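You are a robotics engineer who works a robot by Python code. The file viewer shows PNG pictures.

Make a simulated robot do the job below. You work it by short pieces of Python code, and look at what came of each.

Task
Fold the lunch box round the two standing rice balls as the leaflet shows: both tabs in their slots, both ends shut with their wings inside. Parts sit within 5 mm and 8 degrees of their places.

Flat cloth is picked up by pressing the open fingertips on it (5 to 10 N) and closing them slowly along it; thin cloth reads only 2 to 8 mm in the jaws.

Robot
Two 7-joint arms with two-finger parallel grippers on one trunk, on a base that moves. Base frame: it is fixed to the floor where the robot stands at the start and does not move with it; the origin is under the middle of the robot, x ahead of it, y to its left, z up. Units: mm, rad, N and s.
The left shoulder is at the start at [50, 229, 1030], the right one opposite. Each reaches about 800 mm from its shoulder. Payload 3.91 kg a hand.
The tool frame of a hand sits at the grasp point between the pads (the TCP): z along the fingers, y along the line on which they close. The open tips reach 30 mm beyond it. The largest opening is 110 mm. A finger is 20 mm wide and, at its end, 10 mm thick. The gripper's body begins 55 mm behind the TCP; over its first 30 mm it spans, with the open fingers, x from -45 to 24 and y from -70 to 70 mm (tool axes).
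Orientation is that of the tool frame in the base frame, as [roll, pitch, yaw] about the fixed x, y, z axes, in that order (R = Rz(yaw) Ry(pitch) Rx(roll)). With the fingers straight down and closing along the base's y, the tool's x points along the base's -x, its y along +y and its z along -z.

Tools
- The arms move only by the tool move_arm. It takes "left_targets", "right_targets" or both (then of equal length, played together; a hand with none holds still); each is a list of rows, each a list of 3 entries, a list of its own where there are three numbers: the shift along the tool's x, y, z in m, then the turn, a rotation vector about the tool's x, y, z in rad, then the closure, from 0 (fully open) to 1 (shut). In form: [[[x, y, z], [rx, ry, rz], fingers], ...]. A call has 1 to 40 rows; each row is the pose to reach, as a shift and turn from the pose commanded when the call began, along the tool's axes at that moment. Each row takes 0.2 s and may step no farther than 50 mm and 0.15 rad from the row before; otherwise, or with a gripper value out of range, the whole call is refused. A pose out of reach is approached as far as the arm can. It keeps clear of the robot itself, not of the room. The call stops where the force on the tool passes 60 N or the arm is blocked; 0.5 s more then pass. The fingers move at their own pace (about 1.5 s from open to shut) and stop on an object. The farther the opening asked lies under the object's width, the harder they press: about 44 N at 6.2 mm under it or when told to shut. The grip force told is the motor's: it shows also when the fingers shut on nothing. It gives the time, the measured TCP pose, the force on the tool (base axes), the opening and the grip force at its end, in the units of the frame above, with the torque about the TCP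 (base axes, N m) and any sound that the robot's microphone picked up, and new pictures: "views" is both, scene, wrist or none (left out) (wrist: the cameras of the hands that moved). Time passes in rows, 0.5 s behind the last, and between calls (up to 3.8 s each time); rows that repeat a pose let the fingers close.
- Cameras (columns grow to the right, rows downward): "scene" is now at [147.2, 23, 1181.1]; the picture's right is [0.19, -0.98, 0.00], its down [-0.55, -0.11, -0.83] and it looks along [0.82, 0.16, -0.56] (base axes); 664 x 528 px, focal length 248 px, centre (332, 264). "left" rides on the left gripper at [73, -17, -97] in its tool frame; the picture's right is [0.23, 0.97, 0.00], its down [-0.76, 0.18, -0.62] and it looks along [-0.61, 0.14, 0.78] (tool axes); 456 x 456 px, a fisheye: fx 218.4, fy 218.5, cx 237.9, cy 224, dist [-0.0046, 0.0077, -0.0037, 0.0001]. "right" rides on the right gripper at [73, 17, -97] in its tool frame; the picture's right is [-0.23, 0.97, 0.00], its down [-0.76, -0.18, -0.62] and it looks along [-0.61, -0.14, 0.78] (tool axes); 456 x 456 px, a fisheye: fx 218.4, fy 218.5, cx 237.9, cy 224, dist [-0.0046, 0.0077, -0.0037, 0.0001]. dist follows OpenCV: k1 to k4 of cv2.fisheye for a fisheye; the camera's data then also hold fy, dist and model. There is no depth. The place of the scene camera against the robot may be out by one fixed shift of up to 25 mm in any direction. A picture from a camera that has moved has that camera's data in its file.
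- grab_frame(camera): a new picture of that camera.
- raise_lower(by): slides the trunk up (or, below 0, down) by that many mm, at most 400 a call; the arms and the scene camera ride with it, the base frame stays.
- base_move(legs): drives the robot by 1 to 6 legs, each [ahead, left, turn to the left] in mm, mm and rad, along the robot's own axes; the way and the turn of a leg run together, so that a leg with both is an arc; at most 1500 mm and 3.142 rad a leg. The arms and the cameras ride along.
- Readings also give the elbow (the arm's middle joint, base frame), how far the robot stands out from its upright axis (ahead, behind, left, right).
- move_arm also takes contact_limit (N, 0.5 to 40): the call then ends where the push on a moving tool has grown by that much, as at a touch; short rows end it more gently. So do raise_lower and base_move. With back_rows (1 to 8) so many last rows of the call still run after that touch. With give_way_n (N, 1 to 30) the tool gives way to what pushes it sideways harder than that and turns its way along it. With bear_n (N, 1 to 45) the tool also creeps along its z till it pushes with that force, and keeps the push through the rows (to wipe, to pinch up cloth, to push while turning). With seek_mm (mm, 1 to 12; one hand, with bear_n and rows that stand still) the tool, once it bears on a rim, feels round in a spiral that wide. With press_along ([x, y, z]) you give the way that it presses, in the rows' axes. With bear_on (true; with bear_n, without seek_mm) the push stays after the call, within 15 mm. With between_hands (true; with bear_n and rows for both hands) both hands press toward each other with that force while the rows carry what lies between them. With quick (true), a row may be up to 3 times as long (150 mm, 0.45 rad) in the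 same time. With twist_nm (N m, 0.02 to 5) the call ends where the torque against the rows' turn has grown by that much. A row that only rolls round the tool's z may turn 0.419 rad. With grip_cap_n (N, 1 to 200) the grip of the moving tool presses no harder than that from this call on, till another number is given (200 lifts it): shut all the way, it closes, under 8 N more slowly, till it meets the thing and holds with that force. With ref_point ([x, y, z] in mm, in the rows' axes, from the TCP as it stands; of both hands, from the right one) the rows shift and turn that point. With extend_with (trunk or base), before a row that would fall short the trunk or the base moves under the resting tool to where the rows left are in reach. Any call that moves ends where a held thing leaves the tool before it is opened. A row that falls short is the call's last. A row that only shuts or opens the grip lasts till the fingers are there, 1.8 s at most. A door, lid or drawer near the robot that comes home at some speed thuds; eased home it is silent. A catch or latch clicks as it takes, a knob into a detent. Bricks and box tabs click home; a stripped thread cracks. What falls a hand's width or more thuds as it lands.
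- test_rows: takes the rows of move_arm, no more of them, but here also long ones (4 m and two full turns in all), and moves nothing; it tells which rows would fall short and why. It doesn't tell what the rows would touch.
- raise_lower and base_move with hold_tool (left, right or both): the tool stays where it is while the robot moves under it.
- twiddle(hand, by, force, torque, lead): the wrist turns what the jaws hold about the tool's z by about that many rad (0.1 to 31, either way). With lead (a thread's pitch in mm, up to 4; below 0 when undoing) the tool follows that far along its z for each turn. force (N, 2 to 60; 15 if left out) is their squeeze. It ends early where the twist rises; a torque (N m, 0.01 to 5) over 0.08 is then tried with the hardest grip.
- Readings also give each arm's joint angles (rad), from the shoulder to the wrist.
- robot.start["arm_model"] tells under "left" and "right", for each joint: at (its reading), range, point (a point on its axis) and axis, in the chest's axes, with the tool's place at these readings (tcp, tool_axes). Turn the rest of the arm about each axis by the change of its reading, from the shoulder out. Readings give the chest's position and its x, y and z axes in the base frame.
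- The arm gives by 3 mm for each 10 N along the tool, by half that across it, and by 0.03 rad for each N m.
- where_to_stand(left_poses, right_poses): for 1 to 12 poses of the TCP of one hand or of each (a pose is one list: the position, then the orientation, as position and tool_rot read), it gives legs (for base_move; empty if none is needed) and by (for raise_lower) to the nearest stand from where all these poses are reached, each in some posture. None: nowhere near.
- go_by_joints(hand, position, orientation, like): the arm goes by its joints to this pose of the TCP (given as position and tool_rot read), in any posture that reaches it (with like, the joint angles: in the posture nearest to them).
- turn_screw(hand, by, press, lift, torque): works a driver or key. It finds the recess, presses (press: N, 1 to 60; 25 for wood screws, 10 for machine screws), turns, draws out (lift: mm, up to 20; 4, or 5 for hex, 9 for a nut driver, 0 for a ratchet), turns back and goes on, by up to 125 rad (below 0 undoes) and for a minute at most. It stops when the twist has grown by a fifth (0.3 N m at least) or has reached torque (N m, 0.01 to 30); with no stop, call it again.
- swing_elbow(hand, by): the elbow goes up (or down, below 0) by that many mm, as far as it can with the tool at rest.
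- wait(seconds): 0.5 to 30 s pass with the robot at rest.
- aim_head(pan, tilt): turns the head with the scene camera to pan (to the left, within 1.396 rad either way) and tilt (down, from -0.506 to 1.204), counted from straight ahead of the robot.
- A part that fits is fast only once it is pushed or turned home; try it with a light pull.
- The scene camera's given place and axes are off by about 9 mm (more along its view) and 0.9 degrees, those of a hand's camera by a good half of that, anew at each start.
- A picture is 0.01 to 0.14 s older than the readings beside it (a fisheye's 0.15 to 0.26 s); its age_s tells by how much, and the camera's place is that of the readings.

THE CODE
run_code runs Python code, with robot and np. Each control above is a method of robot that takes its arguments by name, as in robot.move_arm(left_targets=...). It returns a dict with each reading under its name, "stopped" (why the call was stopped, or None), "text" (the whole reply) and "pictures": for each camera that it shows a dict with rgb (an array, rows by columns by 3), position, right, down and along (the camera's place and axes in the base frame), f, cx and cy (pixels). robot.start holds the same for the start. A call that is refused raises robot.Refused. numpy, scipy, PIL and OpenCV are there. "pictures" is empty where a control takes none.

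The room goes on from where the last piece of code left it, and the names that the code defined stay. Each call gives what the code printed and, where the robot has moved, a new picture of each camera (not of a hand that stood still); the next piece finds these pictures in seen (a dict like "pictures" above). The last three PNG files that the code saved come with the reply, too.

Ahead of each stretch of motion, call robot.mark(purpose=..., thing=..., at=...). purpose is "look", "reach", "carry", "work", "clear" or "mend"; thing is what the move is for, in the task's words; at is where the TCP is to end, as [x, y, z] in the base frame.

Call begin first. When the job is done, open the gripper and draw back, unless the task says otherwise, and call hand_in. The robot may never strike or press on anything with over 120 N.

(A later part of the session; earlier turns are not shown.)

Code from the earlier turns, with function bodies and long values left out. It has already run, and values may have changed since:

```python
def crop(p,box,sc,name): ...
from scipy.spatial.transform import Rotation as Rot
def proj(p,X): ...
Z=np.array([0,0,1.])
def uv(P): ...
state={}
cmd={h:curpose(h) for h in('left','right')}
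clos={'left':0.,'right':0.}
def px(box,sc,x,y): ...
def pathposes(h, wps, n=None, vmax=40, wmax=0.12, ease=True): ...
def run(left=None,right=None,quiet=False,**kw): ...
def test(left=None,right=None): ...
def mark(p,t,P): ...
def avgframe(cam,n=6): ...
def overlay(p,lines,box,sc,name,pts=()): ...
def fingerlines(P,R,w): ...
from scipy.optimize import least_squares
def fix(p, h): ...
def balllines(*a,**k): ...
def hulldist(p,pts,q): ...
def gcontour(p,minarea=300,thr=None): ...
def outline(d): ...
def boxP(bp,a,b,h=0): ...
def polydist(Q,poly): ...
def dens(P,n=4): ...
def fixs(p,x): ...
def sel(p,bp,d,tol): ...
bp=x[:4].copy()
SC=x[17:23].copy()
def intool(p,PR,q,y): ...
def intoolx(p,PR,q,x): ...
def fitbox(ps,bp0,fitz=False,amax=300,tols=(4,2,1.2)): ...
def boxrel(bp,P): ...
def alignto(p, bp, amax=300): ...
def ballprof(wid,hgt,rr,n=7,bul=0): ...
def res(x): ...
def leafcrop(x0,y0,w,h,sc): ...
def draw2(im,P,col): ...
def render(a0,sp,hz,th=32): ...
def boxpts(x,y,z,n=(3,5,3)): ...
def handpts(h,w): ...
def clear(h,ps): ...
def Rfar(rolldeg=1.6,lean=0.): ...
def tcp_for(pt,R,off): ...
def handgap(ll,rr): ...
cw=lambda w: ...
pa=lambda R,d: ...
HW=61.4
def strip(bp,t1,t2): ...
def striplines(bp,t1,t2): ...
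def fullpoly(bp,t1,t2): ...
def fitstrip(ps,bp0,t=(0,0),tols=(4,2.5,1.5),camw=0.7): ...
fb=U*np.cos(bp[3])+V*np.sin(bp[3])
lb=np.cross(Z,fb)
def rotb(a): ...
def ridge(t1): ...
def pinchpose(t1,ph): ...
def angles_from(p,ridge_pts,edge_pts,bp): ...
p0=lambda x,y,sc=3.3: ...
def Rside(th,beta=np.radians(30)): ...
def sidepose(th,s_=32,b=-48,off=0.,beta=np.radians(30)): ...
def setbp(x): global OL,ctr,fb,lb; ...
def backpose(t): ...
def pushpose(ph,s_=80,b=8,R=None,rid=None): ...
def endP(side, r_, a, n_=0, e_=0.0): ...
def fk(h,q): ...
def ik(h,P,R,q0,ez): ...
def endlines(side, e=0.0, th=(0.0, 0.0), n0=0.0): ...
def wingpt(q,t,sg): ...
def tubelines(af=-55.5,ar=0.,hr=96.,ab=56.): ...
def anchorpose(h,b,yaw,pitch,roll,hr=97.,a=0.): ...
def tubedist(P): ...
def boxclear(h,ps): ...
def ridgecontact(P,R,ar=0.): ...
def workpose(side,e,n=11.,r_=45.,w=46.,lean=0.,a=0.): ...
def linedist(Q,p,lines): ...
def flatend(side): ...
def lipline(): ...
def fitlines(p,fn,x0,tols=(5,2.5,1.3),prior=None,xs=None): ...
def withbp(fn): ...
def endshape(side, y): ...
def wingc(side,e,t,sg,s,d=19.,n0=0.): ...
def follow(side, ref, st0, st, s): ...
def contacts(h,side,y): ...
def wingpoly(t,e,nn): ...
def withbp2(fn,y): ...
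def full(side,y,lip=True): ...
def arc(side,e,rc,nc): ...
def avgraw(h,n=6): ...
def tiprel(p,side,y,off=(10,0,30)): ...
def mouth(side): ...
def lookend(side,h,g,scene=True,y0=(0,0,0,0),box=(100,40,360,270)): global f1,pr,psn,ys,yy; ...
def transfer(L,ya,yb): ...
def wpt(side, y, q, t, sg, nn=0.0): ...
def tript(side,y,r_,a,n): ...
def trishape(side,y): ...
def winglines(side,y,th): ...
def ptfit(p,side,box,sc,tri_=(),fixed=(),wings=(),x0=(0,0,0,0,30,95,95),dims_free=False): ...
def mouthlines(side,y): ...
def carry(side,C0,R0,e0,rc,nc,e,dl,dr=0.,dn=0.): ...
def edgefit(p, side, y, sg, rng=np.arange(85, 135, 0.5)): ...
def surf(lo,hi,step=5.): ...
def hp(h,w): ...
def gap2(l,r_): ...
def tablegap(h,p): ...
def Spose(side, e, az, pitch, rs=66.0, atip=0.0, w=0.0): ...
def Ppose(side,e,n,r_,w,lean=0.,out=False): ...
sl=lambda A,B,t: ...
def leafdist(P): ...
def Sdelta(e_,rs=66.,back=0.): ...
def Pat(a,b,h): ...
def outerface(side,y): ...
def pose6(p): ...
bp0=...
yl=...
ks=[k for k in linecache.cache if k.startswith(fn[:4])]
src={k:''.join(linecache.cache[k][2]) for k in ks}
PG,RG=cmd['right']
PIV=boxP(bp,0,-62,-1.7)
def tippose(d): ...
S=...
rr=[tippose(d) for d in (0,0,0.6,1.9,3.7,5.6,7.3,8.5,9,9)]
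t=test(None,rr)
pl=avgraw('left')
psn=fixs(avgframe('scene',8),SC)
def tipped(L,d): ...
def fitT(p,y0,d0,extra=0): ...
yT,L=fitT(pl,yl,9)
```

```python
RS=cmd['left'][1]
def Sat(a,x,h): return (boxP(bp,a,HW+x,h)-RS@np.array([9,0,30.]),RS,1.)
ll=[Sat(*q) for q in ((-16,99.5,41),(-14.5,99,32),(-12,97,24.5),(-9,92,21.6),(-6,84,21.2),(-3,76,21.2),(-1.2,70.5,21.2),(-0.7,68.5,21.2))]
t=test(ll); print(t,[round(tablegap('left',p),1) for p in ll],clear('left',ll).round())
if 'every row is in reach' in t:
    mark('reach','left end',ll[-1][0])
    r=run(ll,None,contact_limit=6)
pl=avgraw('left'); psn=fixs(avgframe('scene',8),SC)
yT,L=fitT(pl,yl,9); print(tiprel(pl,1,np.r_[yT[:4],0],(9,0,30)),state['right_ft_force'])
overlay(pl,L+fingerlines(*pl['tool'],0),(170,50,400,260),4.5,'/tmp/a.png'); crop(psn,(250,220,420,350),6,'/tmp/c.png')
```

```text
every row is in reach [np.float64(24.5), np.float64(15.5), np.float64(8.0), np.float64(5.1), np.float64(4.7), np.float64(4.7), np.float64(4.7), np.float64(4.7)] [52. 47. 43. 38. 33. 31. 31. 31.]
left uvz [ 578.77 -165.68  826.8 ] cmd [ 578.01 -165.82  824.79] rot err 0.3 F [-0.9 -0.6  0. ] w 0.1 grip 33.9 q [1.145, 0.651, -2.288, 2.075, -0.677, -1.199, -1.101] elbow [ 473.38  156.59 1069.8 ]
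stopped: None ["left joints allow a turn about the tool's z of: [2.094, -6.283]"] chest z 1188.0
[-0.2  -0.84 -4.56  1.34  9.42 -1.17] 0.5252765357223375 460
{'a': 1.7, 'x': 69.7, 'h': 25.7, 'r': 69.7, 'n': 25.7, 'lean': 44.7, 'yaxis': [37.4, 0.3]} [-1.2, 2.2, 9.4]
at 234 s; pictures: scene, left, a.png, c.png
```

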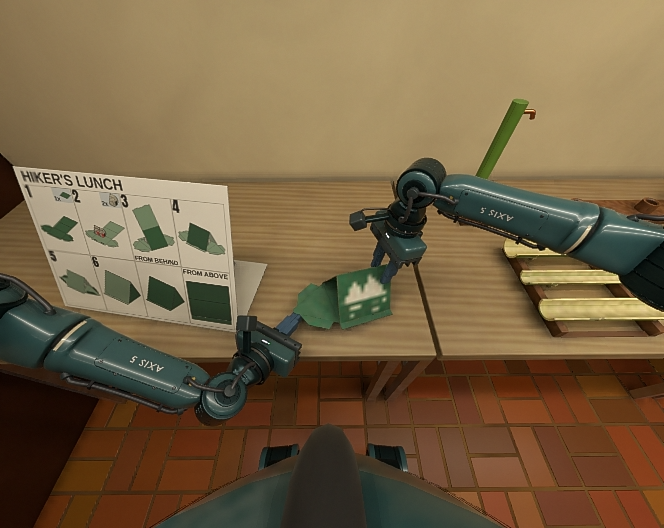

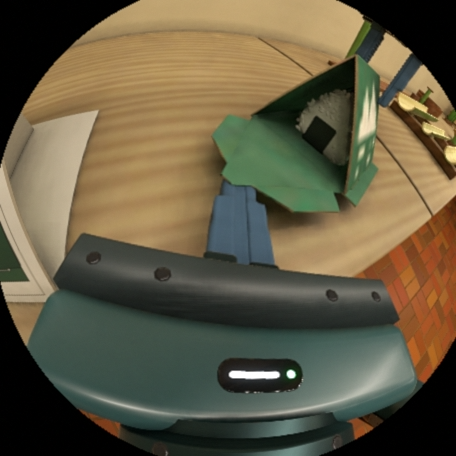

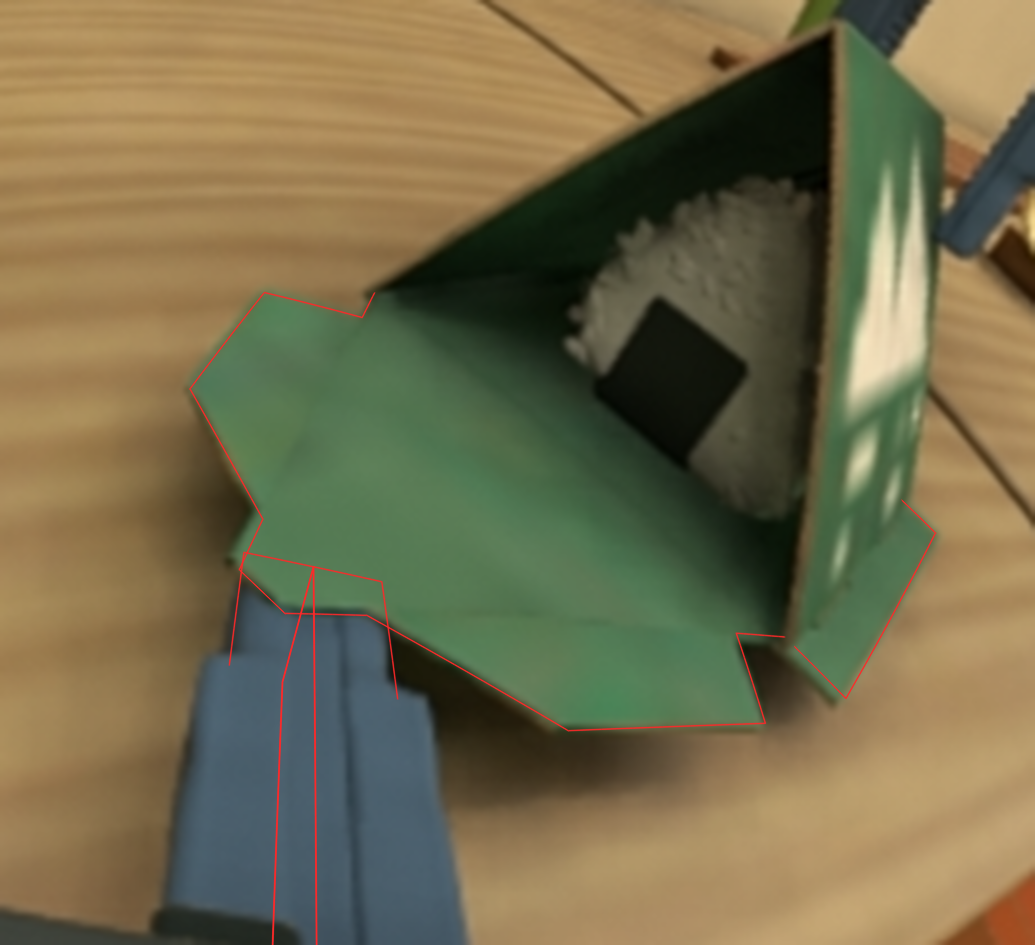

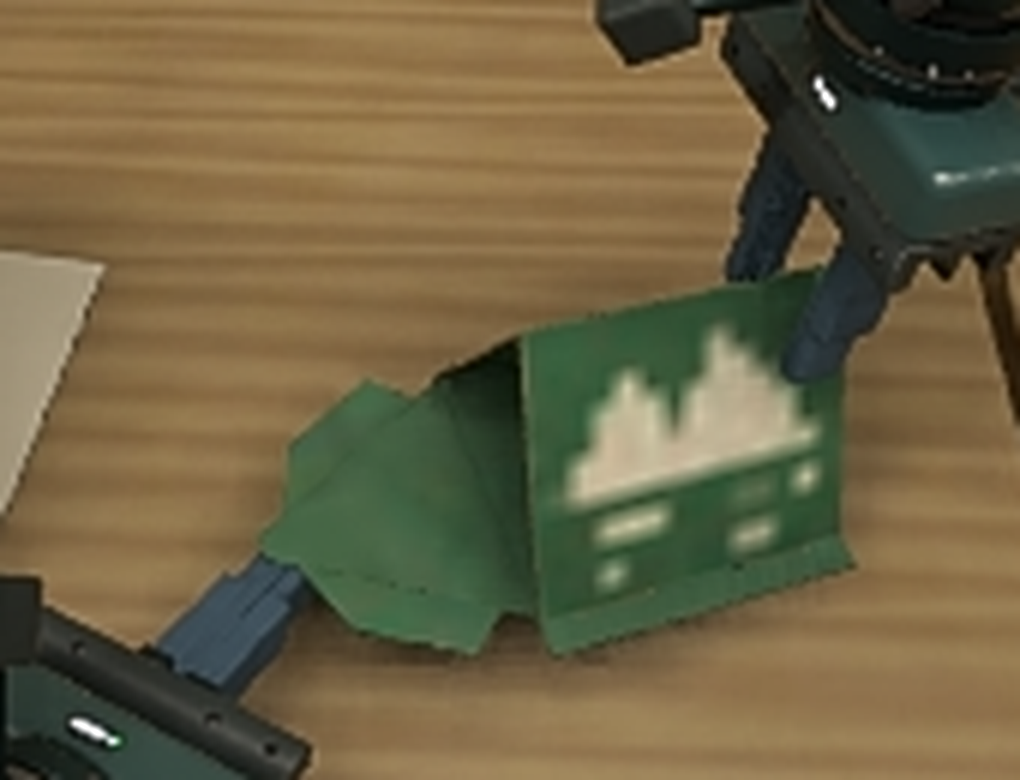

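```python
P1,R1=cmd['right']
def untip(d):
    Q=Rot.from_rotvec(-fb*np.radians(d)).as_matrix(); return (PIV+Q@(P1-PIV),Q@R1,cw(26))
rr=[untip(d) for d in (0.5,1.8,3.7,5.7,7.4,8.6,9.1)]
Pe,Re,_=rr[-1]; print(boxrel(bp,Pe),boxrel(bp,PG))
rr+=[(Pe+Z*2.5,Re,cw(50)),(Pe+Z*6+lb*2,Re,cw(62))]
PRE=Ppose(1,21,14,57,104,0,True); print(boxrel(bp,PRE[0]),Rot.from_matrix(Re.T@PRE[1]).magnitude())
sv=(cmd['right'],clos['right']); cmd['right']=rr[-1][:2]; clos['right']=cw(75)
rr2=pathposes('right',[(boxP(bp,0,50,98),PRE[1],cw(104)),PRE],vmax=30); cmd['right'],clos['right']=sv
t=test(None,rr+rr2); Sn=(*cmd['left'],1.)
print(t,boxclear('right',rr2).round(),[round(gap2(Sn,p)) for p in rr2],[round(110*(1-p[2])) for p in rr2])
if 'every row is in reach' in t:
    mark('work','left end',rr[6][0])
    r=run(None,rr[:7])
    mark('reach','left end wings',PRE[0])
    r=run(None,rr[7:]+rr2,grip_cap_n=200)
pl=avgraw('left'); pR=avgraw('right'); psn=fixs(avgframe('scene',8),SC)
yR,s,n=fitlines(pR,lambda y:full(1,y),np.array([0,-1,-0.6,0.5,21,0,0.]),prior=np.array([.01,.01,.3,.01,.01,.01,.01]),tols=(8,6,4,2.5,1.3,1.3)); print('R',yR,s,n,tiprel(pR,1,yR,(-10,0,30)))
yL,s,n=fitlines(pl,lambda y:full(1,y),np.array([0,-1,-4,1,21,0,0.]),prior=np.array([.01,.01,.3,.01,.01,.01,.01]),tols=(8,6,4,2.5,1.3,1.3)); print('L',yL,s,n,tiprel(pl,1,yL,(9,0,30)))
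overlay(pR,full(1,yR)+fingerlines(*pR['tool'],state['right_width']),(90,60,350,300),4,'/tmp/b.png')
overlay(pl,full(1,yL)+fingerlines(*pR['tool'],state['right_width']),(170,30,400,260),4.5,'/tmp/a.png');
```

```text
[ -1.93 -43.86  98.09] [ -0.77 -43.7   98.  ]
[  0.  119.6  63.5] 0.005686396430938847
every row is in reach [21. 24. 27. 29. 27. 31. 24.] [133, 114, 93, 73, 55, 35, 23] [80, 88, 97, 104, 104, 104, 104]
right uvz [ 667.44 -342.14  898.4 ] cmd [ 666.92 -342.64  898.79] rot err 0.3 F [ 0.21 -1.6   8.7 ] w 34.9 grip 7.1 q [1.264, 0.49, -1.47, 1.618, -1.84, 1.532, -0.81] elbow [ 521.52 -609.01 1103.7 ]
stopped: None ["right joints allow a turn about the tool's z of: [4.014, -2.094]"] chest z 1188.0
right uvz [ 609.84 -190.56  860.2 ] cmd [ 610.14 -189.35  864.19] rot err 0.1 F [-0.45 -0.03 -0.7 ] w 103.5 grip 0.0 q [1.197, 0.07, -1.56, 1.447, -1.937, 1.513, -0.541] elbow [ 541.11 -478.77 1076.4 ]
stopped: None ["right joints allow a turn about the tool's z of: [4.014, -2.443]"] chest z 1187.7
R [-0.29  1.18 -1.05 -0.21 22.25  0.07  0.59] 0.5589636109545011 473 {'a': 1.2, 'x': 46.5, 'h': 31.7, 'r': 55.1, 'n': 11.8, 'lean': 0.2, 'yaxis': [0.0, -0.3]}
L [-7.17  4.68  3.84  2.84 23.19  2.4   5.15] 0.569130999411357 306 {'a': 9.3, 'x': 61.6, 'h': 17.2, 'r': 63.4, 'n': -8.4, 'lean': 46.0, 'yaxis': [36.2, 0.3]}
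at 238 s; pictures: scene, right, b.png, a.png
```

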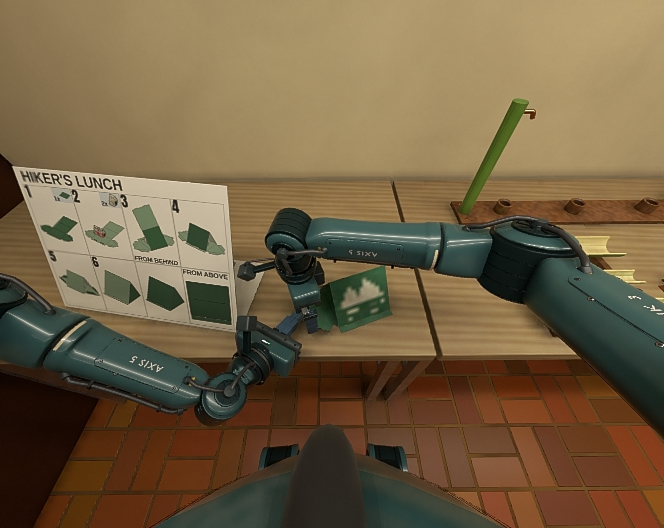

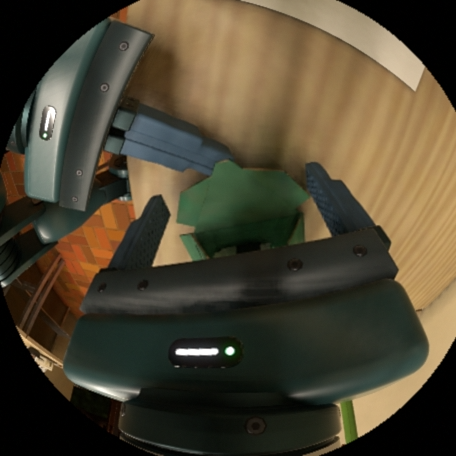

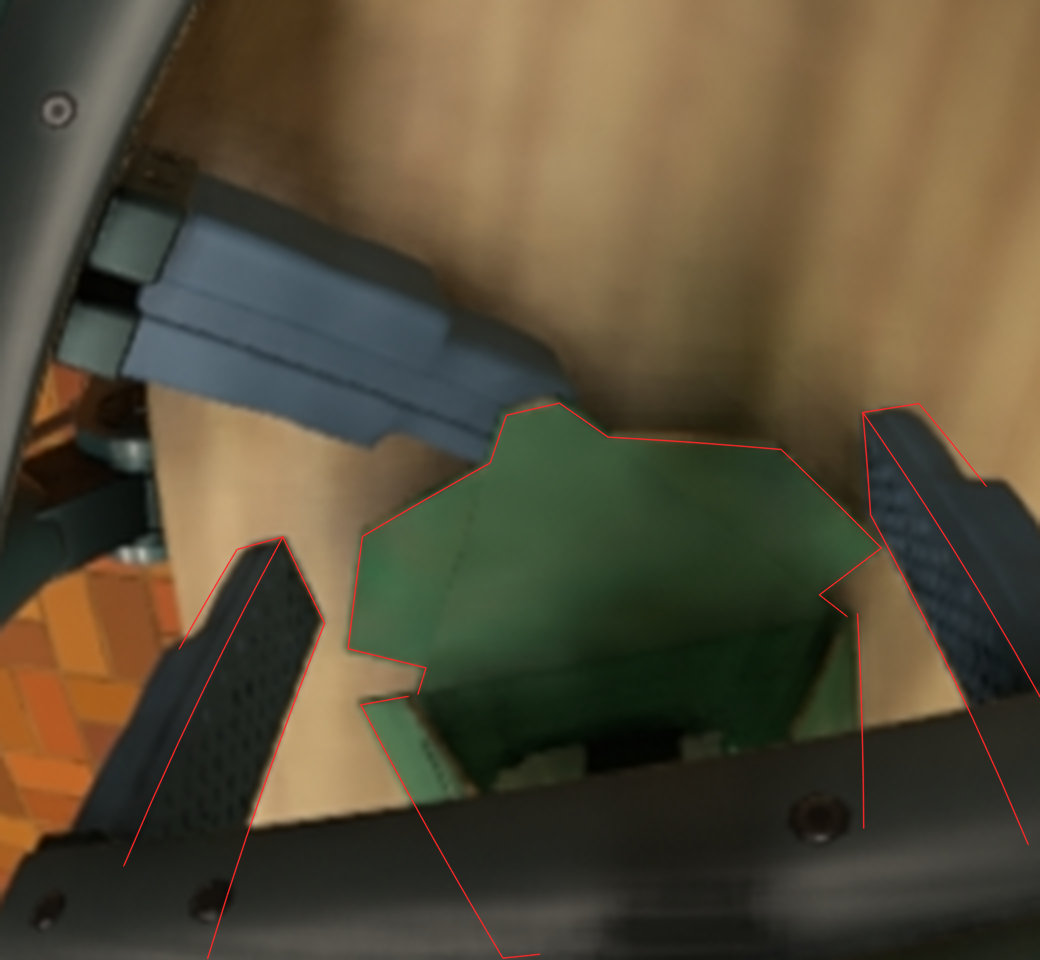

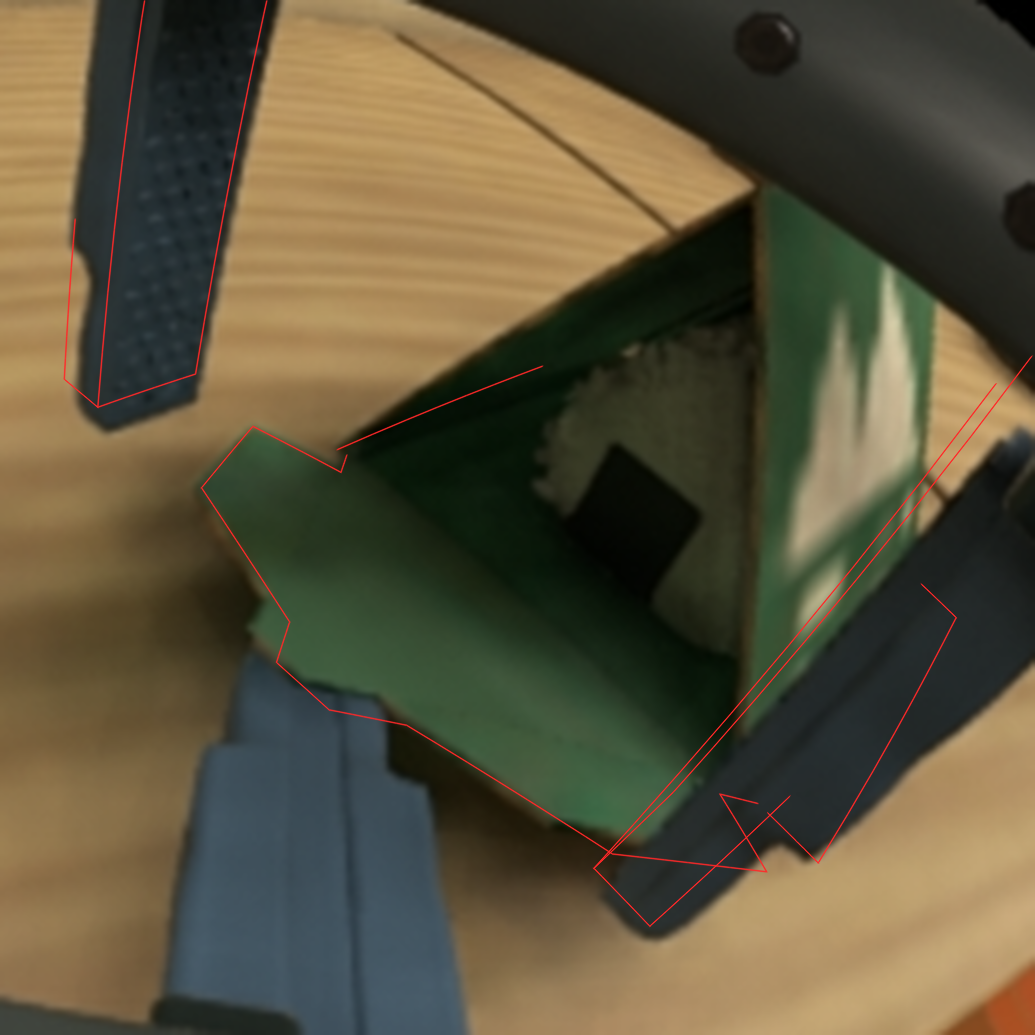

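```python
setbp(bp0+np.array([yR[0],yR[1],yR[2]*0,np.radians(yR[3])])); bp0=bp.copy()
P0_,RP=cmd['right']; RP=Rot.from_rotvec(Z*np.radians(0.0)).as_matrix()@RP
e0=22.25; xc,hc=53.5*np.cos(np.radians(e0)),53.5*np.sin(np.radians(e0))
D=fb*(-1.2)+lb*(xc-46.5)+Z*(hc-1-8-31.7); print(xc,hc,D@Z)
Pg_=P0_+D
rr=[(P0_+D*s+lb*d,RP,cw(w)) for s,d,w in ((0.2,1,101),(0.6,1,100),(0.92,0.2,100),(1,0,100))]
t=test(None,rr); print(t,[round(gap2(Sn,p)) for p in rr],round(tablegap('right',rr[-1])))
if 'every row is in reach' in t:
    mark('reach','left end wings',Pg_)
    r=run(None,rr)
    r=run(None,[(Pg_,RP,cw(85))]*2,grip_cap_n=2.5)
def lookR(g,y0=(0,0,-1,0),box=(90,60,350,300),sc=4):
    global pR,pl,yR
    pl=avgraw('left'); pR=avgraw('right')
    yR,s,n=fitlines(pR,lambda y:full(1,y),np.array([*y0,*g],float),prior=np.array([.01,.01,.3,.01,.01,.01,.01]),tols=(8,6,4,2.5,1.3,1.3)); print('R',yR,round(s,2),n,tiprel(pR,1,yR,(-10,0,30)))
    overlay(pR,full(1,yR)+fingerlines(*pR['tool'],state['right_width']),box,sc,'/tmp/b.png')
    crop(pl,(170,50,390,260),4.5,'/tmp/a.png')
lookR((22,0,0))
```

```text
49.5164169649398 20.25770102835516 -20.44229897164484
every row is in reach [21, 21, 21, 21] 15
right uvz [ 609.96 -186.07  839.9 ] cmd [ 607.95 -186.95  843.75] rot err 0.1 F [-0.34 -0.29  0.6 ] w 100.1 grip 0.1 q [1.168, 0.056, -1.585, 1.412, -1.962, 1.477, -0.55] elbow [ 538.55 -476.32 1065.3 ]
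stopped: None ["right joints allow a turn about the tool's z of: [4.014, -2.443]"] chest z 1187.7
right uvz [ 609.98 -186.3   839.7 ] cmd [ 607.95 -186.95  843.75] rot err 0.1 F [-0.37  0.15  0.7 ] w 88.1 grip 5.0 q [1.168, 0.056, -1.585, 1.412, -1.962, 1.477, -0.55] elbow [ 538.55 -476.32 1065.3 ]
stopped: None ["right joints allow a turn about the tool's z of: [4.014, -2.443]"] chest z 1187.6
R [-0.16 -1.38  2.15 -1.13 22.26 -0.91  1.65] 0.58 386 {'a': -1.8, 'x': 50.6, 'h': 7.9, 'r': 49.8, 'n': -11.9, 'lean': 0.1, 'yaxis': [1.1, -0.2]}
at 240 s; pictures: scene, right, b.png, a.png
```

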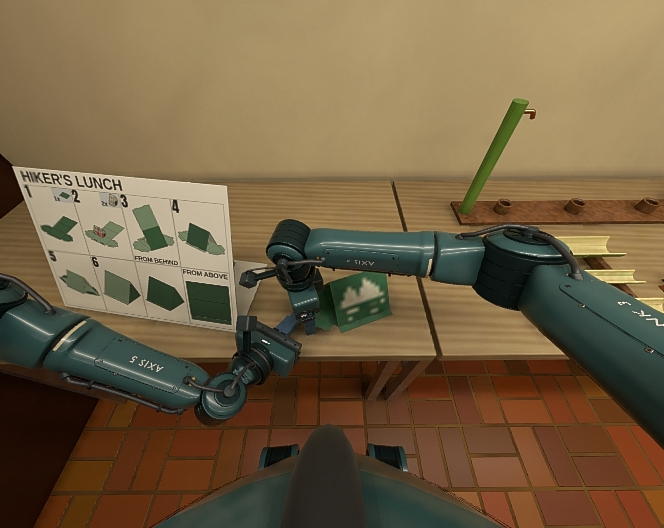

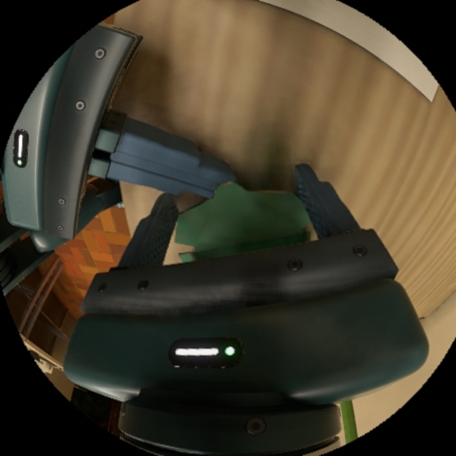

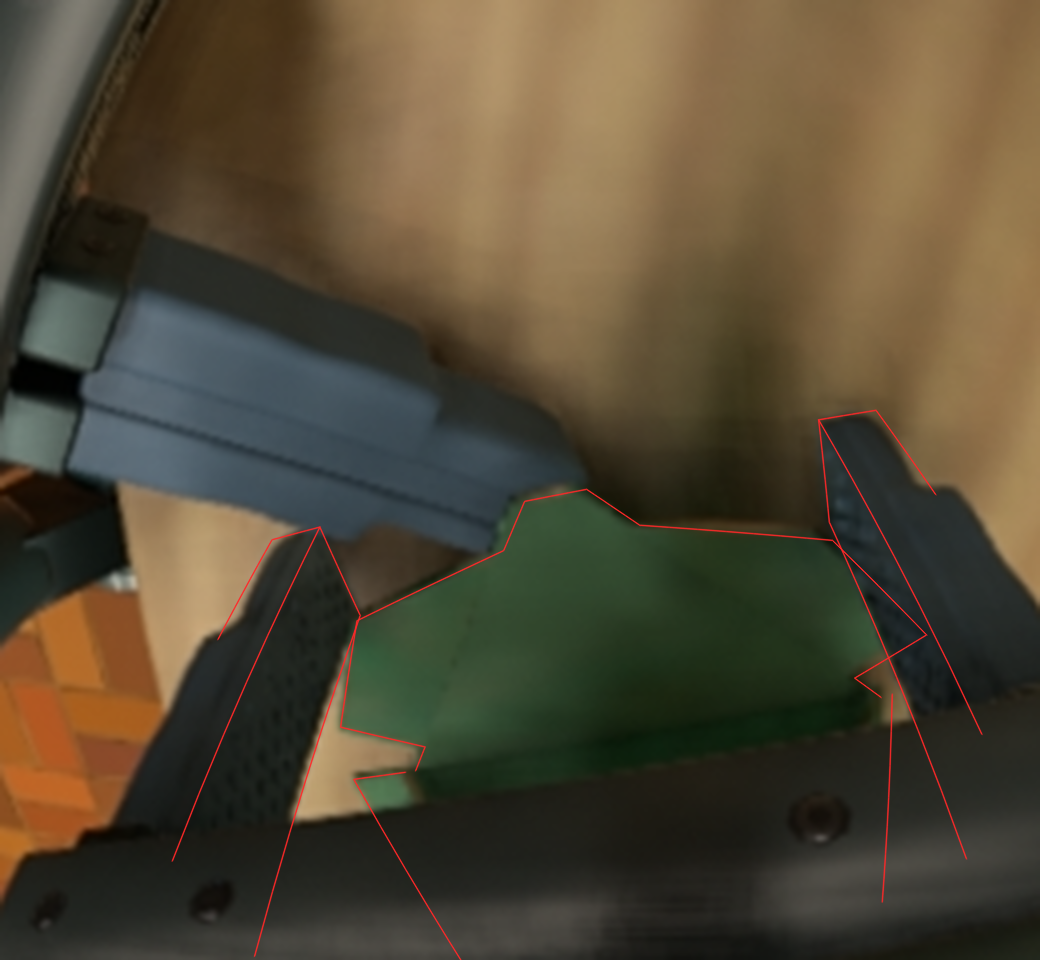

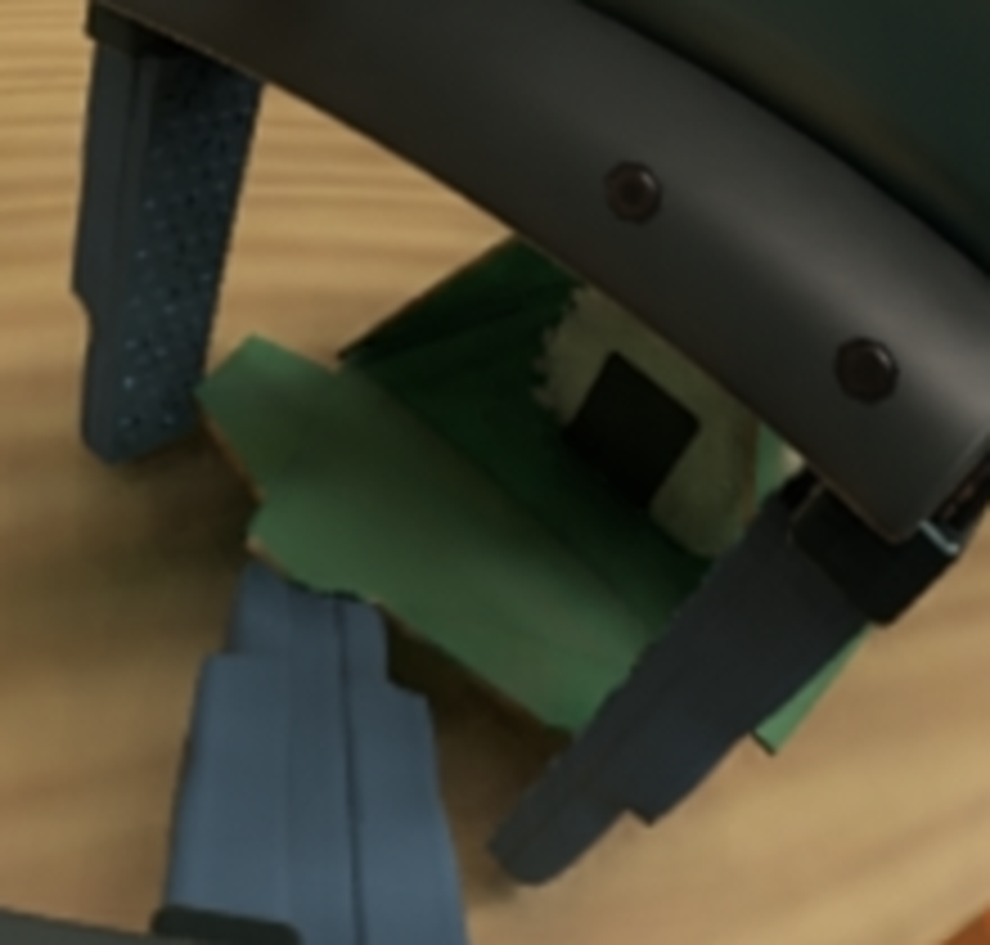

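```python
refP=(pR['tool'][0],cmd['right'][1]); off=cmd['right'][0]-refP[0]; print(uv(off))
st0=(22.25,0,0); rr=[]
for (e,tf,tb),w_ in (((22.6,4,0),80),((23.1,12,0),80),((23.6,21,0),80),((24,29,1),80),((24.2,35,10),80),((24.3,40,23),79),((24.3,45,35),78),((24.3,49,45),77),((24.3,50,48),77),((24.3,50,48),77)):
    P,R,w=follow(1,refP,st0,(e,tf,tb),38); rr.append((P+off,R,cw(w_))); print(boxrel(bp,P+R@np.array([-10,0,30])),round(w,1),round(np.degrees(Rot.from_matrix(R@refP[1].T).magnitude()),1))
t=test(None,rr); print(t,[round(gap2(Sn,p)) for p in rr],boxclear('right',rr).round())
if 'every row is in reach' in t:
    mark('work','left end wings',rr[-1][0])
    r=run(None,rr,grip_cap_n=3)
lookR((24,48,46))
```

```text
[-1.76 -0.06  3.08]
[ -0.21 110.45  10.9 ] 87.8 0.9
[ -0.32 109.65  12.51] 87.6 2.6
[ -0.23 108.67  14.18] 87.0 4.5
[  0.06 107.67  15.67] 86.3 6.0
[  0.54 106.33  17.81] 85.0 5.2
[  0.74 104.66  20.12] 82.8 3.5
[  0.61 103.01  21.93] 80.1 2.0
[  0.26 101.59  23.18] 77.4 0.8
[  0.1  101.19  23.49] 76.5 0.4
[  0.1  101.19  23.49] 76.5 0.4
every row is in reach [14, 15, 16, 17, 18, 18, 19, 19, 19, 19] [15. 14. 14. 15. 14. 13. 14. 14. 15. 15.]
right uvz [ 611.92 -194.99  852.1 ] cmd [ 611.6  -195.89  857.26] rot err 0.2 F [ 0.65  0.27 -0.4 ] w 77.3 grip 0.1 q [1.192, 0.087, -1.569, 1.452, -1.941, 1.499, -0.553] elbow [ 540.96 -484.66 1074.5 ]
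stopped: None ["right joints allow a turn about the tool's z of: [4.014, -2.443]"] chest z 1187.6
R [ 5.79  4.52  6.86  2.85 19.22 39.94 55.7 ] 0.67 140 {'a': -2.1, 'x': 38.0, 'h': 17.3, 'r': 41.6, 'n': 3.9, 'lean': 0.2, 'yaxis': [-2.5, -0.3]}
at 243 s; pictures: scene, right, b.png, a.png
```

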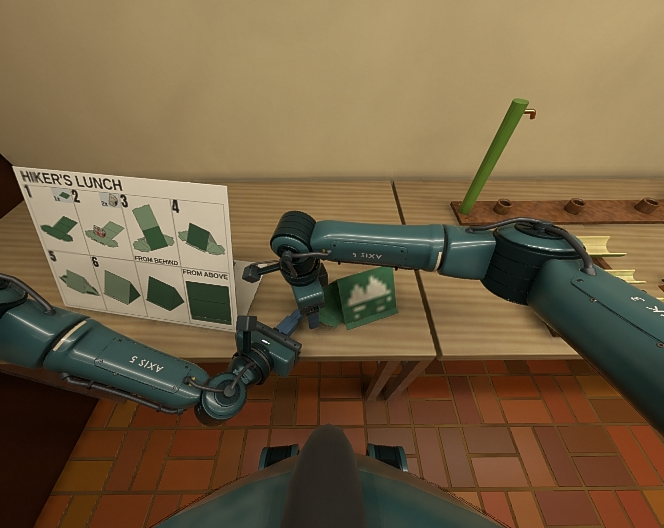

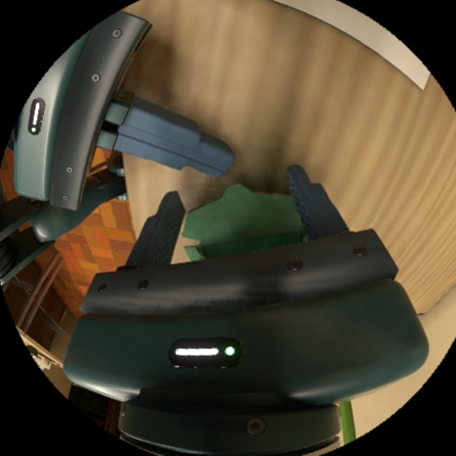

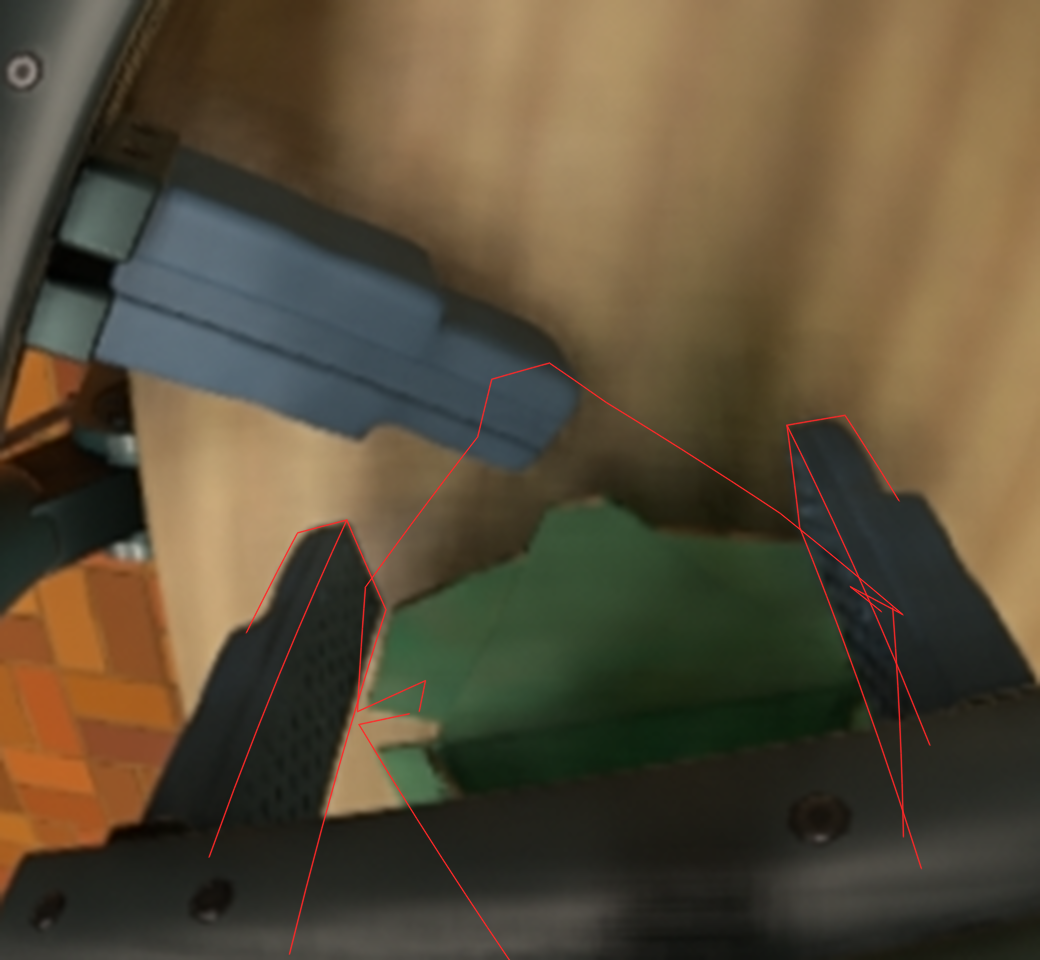

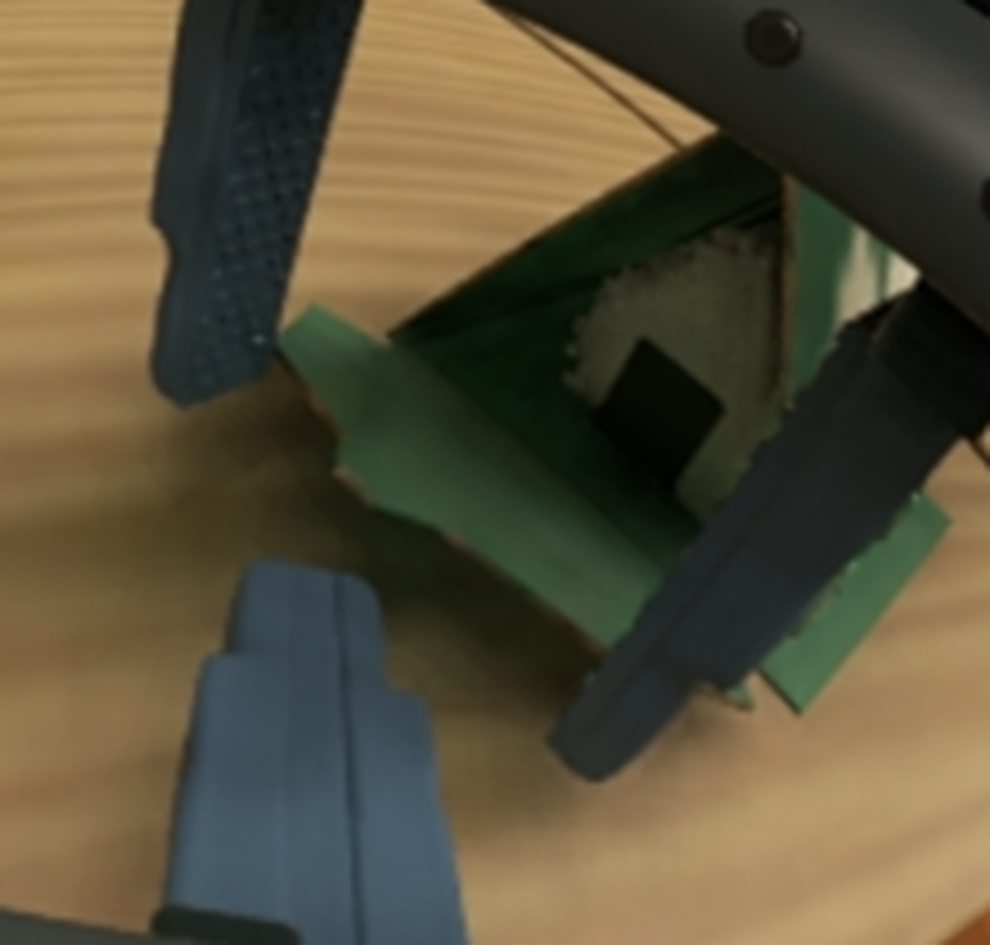

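```python
best=None
for b_ in (-10,-14,-18):
  for e_ in (26,32):
    y,s,n=fitlines(pR,lambda y:full(1,y),np.array([0,b_,-1,0,e_,3,3.]),prior=np.array([.01,.01,1,.01,.01,.01,.01]),tols=(8,6,4,2.5,1.3,1.3)); print(y,round(s,2),n)
    if best is None or n>best[2]: best=(y,s,n)
yR=best[0]; print(tiprel(pR,1,yR,(-10,0,30)))
overlay(pR,full(1,yR)+fingerlines(*pR['tool'],state['right_width']),(140,120,340,280),5,'/tmp/b.png')
yl2=yR+np.r_[0,0,-3,0,0,0,0]
overlay(pl,full(1,yl2)+withbp2(tubelines,yl2),(170,50,390,260),4.5,'/tmp/a.png')
psn=fixs(avgframe('scene',8),SC); overlay(psn,withbp2(tubelines,yR),(270,230,420,350),6,'/tmp/c.png');
```

```text
[  9.53 -13.09   0.42   3.46  18.94  -1.52  14.65] 0.59 149
[ 2.84 -5.9  14.73 -2.36 27.76  2.52  5.1 ] 1.01 347
[ 2.86 -5.89 14.71 -2.36 27.76  2.56  5.06] 1.01 347
[ 2.81 -6.   14.66 -2.38 27.72  2.56  5.01] 1.0 347
[ 2.82 -5.95 14.69 -2.37 27.74  2.54  5.05] 1.0 347
[ 2.75 -6.07 14.59 -2.42 27.71  2.69  4.85] 1.0 347
{'a': -5.0, 'x': 46.3, 'h': 9.5, 'r': 45.4, 'n': -13.2, 'lean': 0.2, 'yaxis': [2.7, -0.3]}
at 243 s; pictures: b.png, a.png, c.png
```

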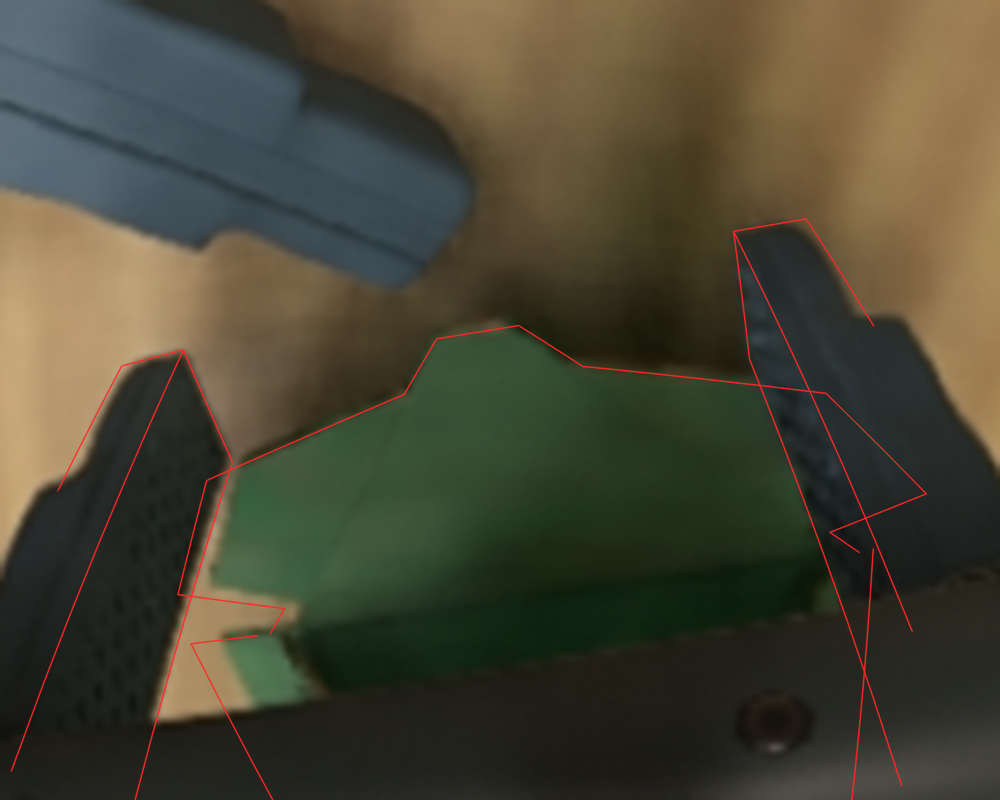

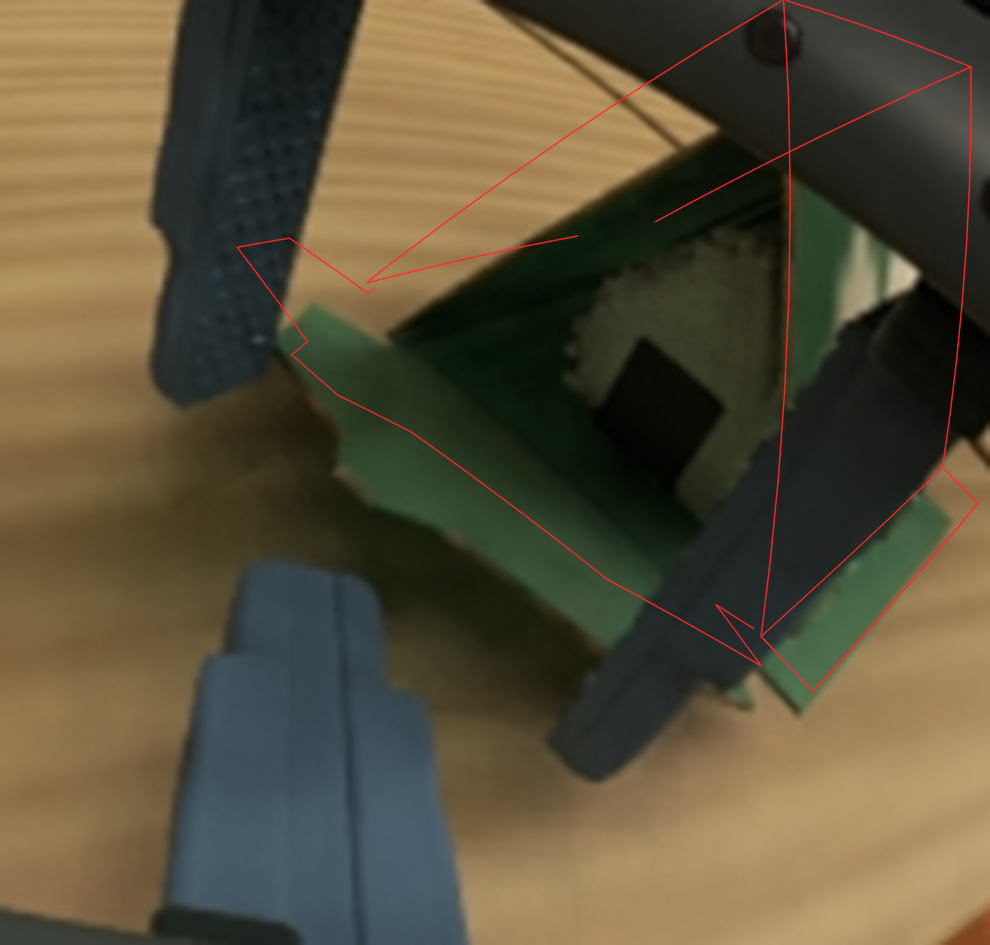

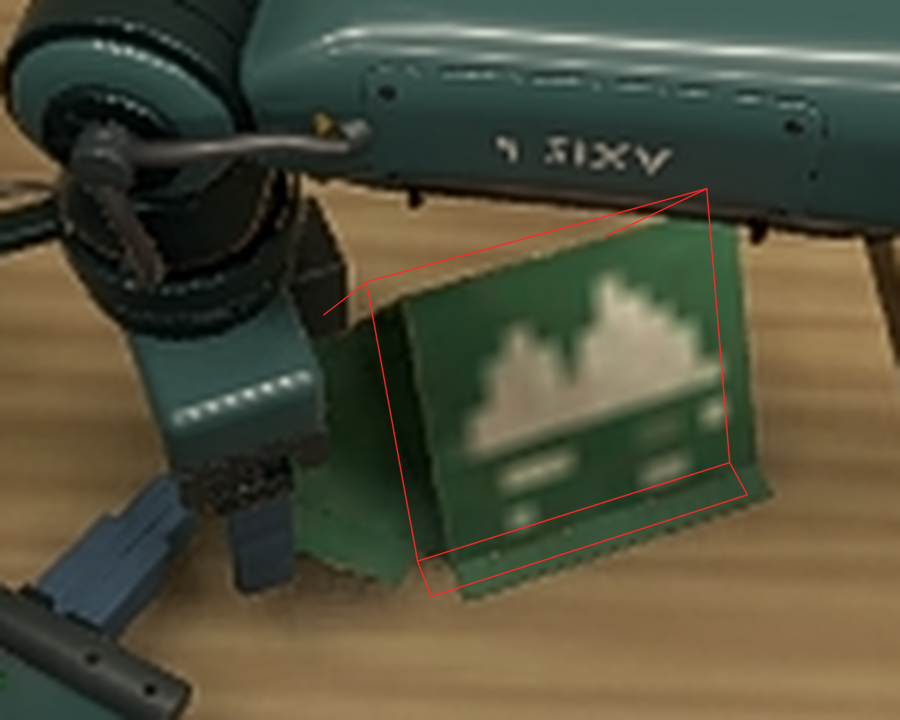

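```python
def mfit(obs,x0,offs):
    # obs: list of (pic,key,box,sc,[(kind,data,(x,y))]); kind t: end (r,a), f: fixed (a,b,h), w: (sg,q)
    def res(y):
        out=[]
        for p,key,box,sc,pts in obs:
            y_=np.array(y,float); y_[:4]+=offs[key]; X=[]
            for k,d,u in pts:
                X.append(tript(1,y_,d[0],d[1],1) if k=='t' else withbp2(lambda:boxP(bp,*d),y_) if k=='f' else wpt(1,y_,d[1],y_[5] if d[0]<0 else y_[6],d[0]))
            out.append((proj(p,np.array(X))-np.array([px(box,sc,*u) for k,d,u in pts])).ravel())
        return np.r_[np.concatenate(out),y[2]*2]
    f=least_squares(res,np.array(x0,float)+.01,loss='soft_l1'); print(f.x,'res',f.fun.round(1).tolist()); return f.x
BL2=(170,50,390,260); BR2=(140,120,340,280)
OFF={'L':np.array([0.,0,-3.6,0.6]),'R':np.array([0,0,-1.,0])}
oL=(pl,'L',BL2,4.5,[('f',(-69.5,61.4,-1),(802,712)),('f',(-69.5,-61.4,-1),(950,520)),('f',(56.3,61.4,0),(388,335)),('w',(1,(60,26.7)),(314,303)),('w',(1,(39.3,63.4)),(278,345)),('t',(84.7,4.4),(335,465)),('t',(84.7,-4.4),(375,503)),('w',(-1,(60,26.7)),(752,706))])
oR=(pR,'R',BR2,5,[('t',(84.7,-4.4),(437,335)),('t',(84.7,4.4),(503,320)),('w',(-1,(39.3,63.4)),(238,466)),('w',(-1,(60,26.7)),(212,585)),('f',(-69.5,61.4,-1),(222,637)),('t',(74.6,-10.3),(405,392)),('t',(74.6,10.3),(575,360))])
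x0=[0,-15,0,0,30,0,0]
a1=mfit([oL],x0,OFF); a2=mfit([oR],x0,OFF); yB=mfit([oL,oR],x0,OFF)
yR=yB.copy(); yR[:4]+=OFF['R']; yl2=yB.copy(); yl2[:4]+=OFF['L']
print(tiprel(pR,1,yR,(-10,0,30)),tiprel(pl,1,yl2,(9,0,30)))
overlay(pR,full(1,yR)+fingerlines(*pR['tool'],state['right_width']),BR2,5,'/tmp/b.png')
overlay(pl,full(1,yl2)+withbp2(tubelines,yl2),BL2,4.5,'/tmp/a.png')
overlay(psn,withbp2(tubelines,yR),(270,230,420,350),6,'/tmp/c.png');
```

```text
[  6.15 -17.23  -0.03  -1.2   24.19   2.06   6.26] res [-0.1, 0.3, 0.4, 0.3, -0.2, -1.0, 0.2, 0.4, -1.1, -0.9, 0.2, 0.3, 0.7, 0.4, -0.5, -0.5, -0.1]
[  6.14 -18.25   0.15  -1.33  23.82   4.72   0.01] res [-0.3, 0.0, 0.1, 0.6, 0.7, 0.1, 0.1, -0.2, 0.0, -0.4, 0.9, -1.0, -3.1, 0.1, 0.3]
[  6.33 -17.56   0.    -1.19  24.21   4.08   5.42] res [0.0, 0.0, 0.5, 0.2, 0.0, -1.1, 0.3, 0.4, -0.9, -0.8, 0.6, 0.0, 1.1, 0.1, 0.2, -1.3, -0.4, -0.1, 0.1, 0.4, 0.6, -0.3, 0.1, -0.7, 0.1, -0.8, 0.9, -1.2, -3.0, -0.2, 0.0]
{'a': -2.2, 'x': 58.6, 'h': 25.2, 'r': 63.8, 'n': -1.0, 'lean': 0.2, 'yaxis': [1.5, -0.3]} {'a': -3.6, 'x': 86.3, 'h': 24.6, 'r': 88.8, 'n': -13.0, 'lean': 42.9, 'yaxis': [38.9, 0.2]}
at 243 s; pictures: b.png, a.png, c.png
```

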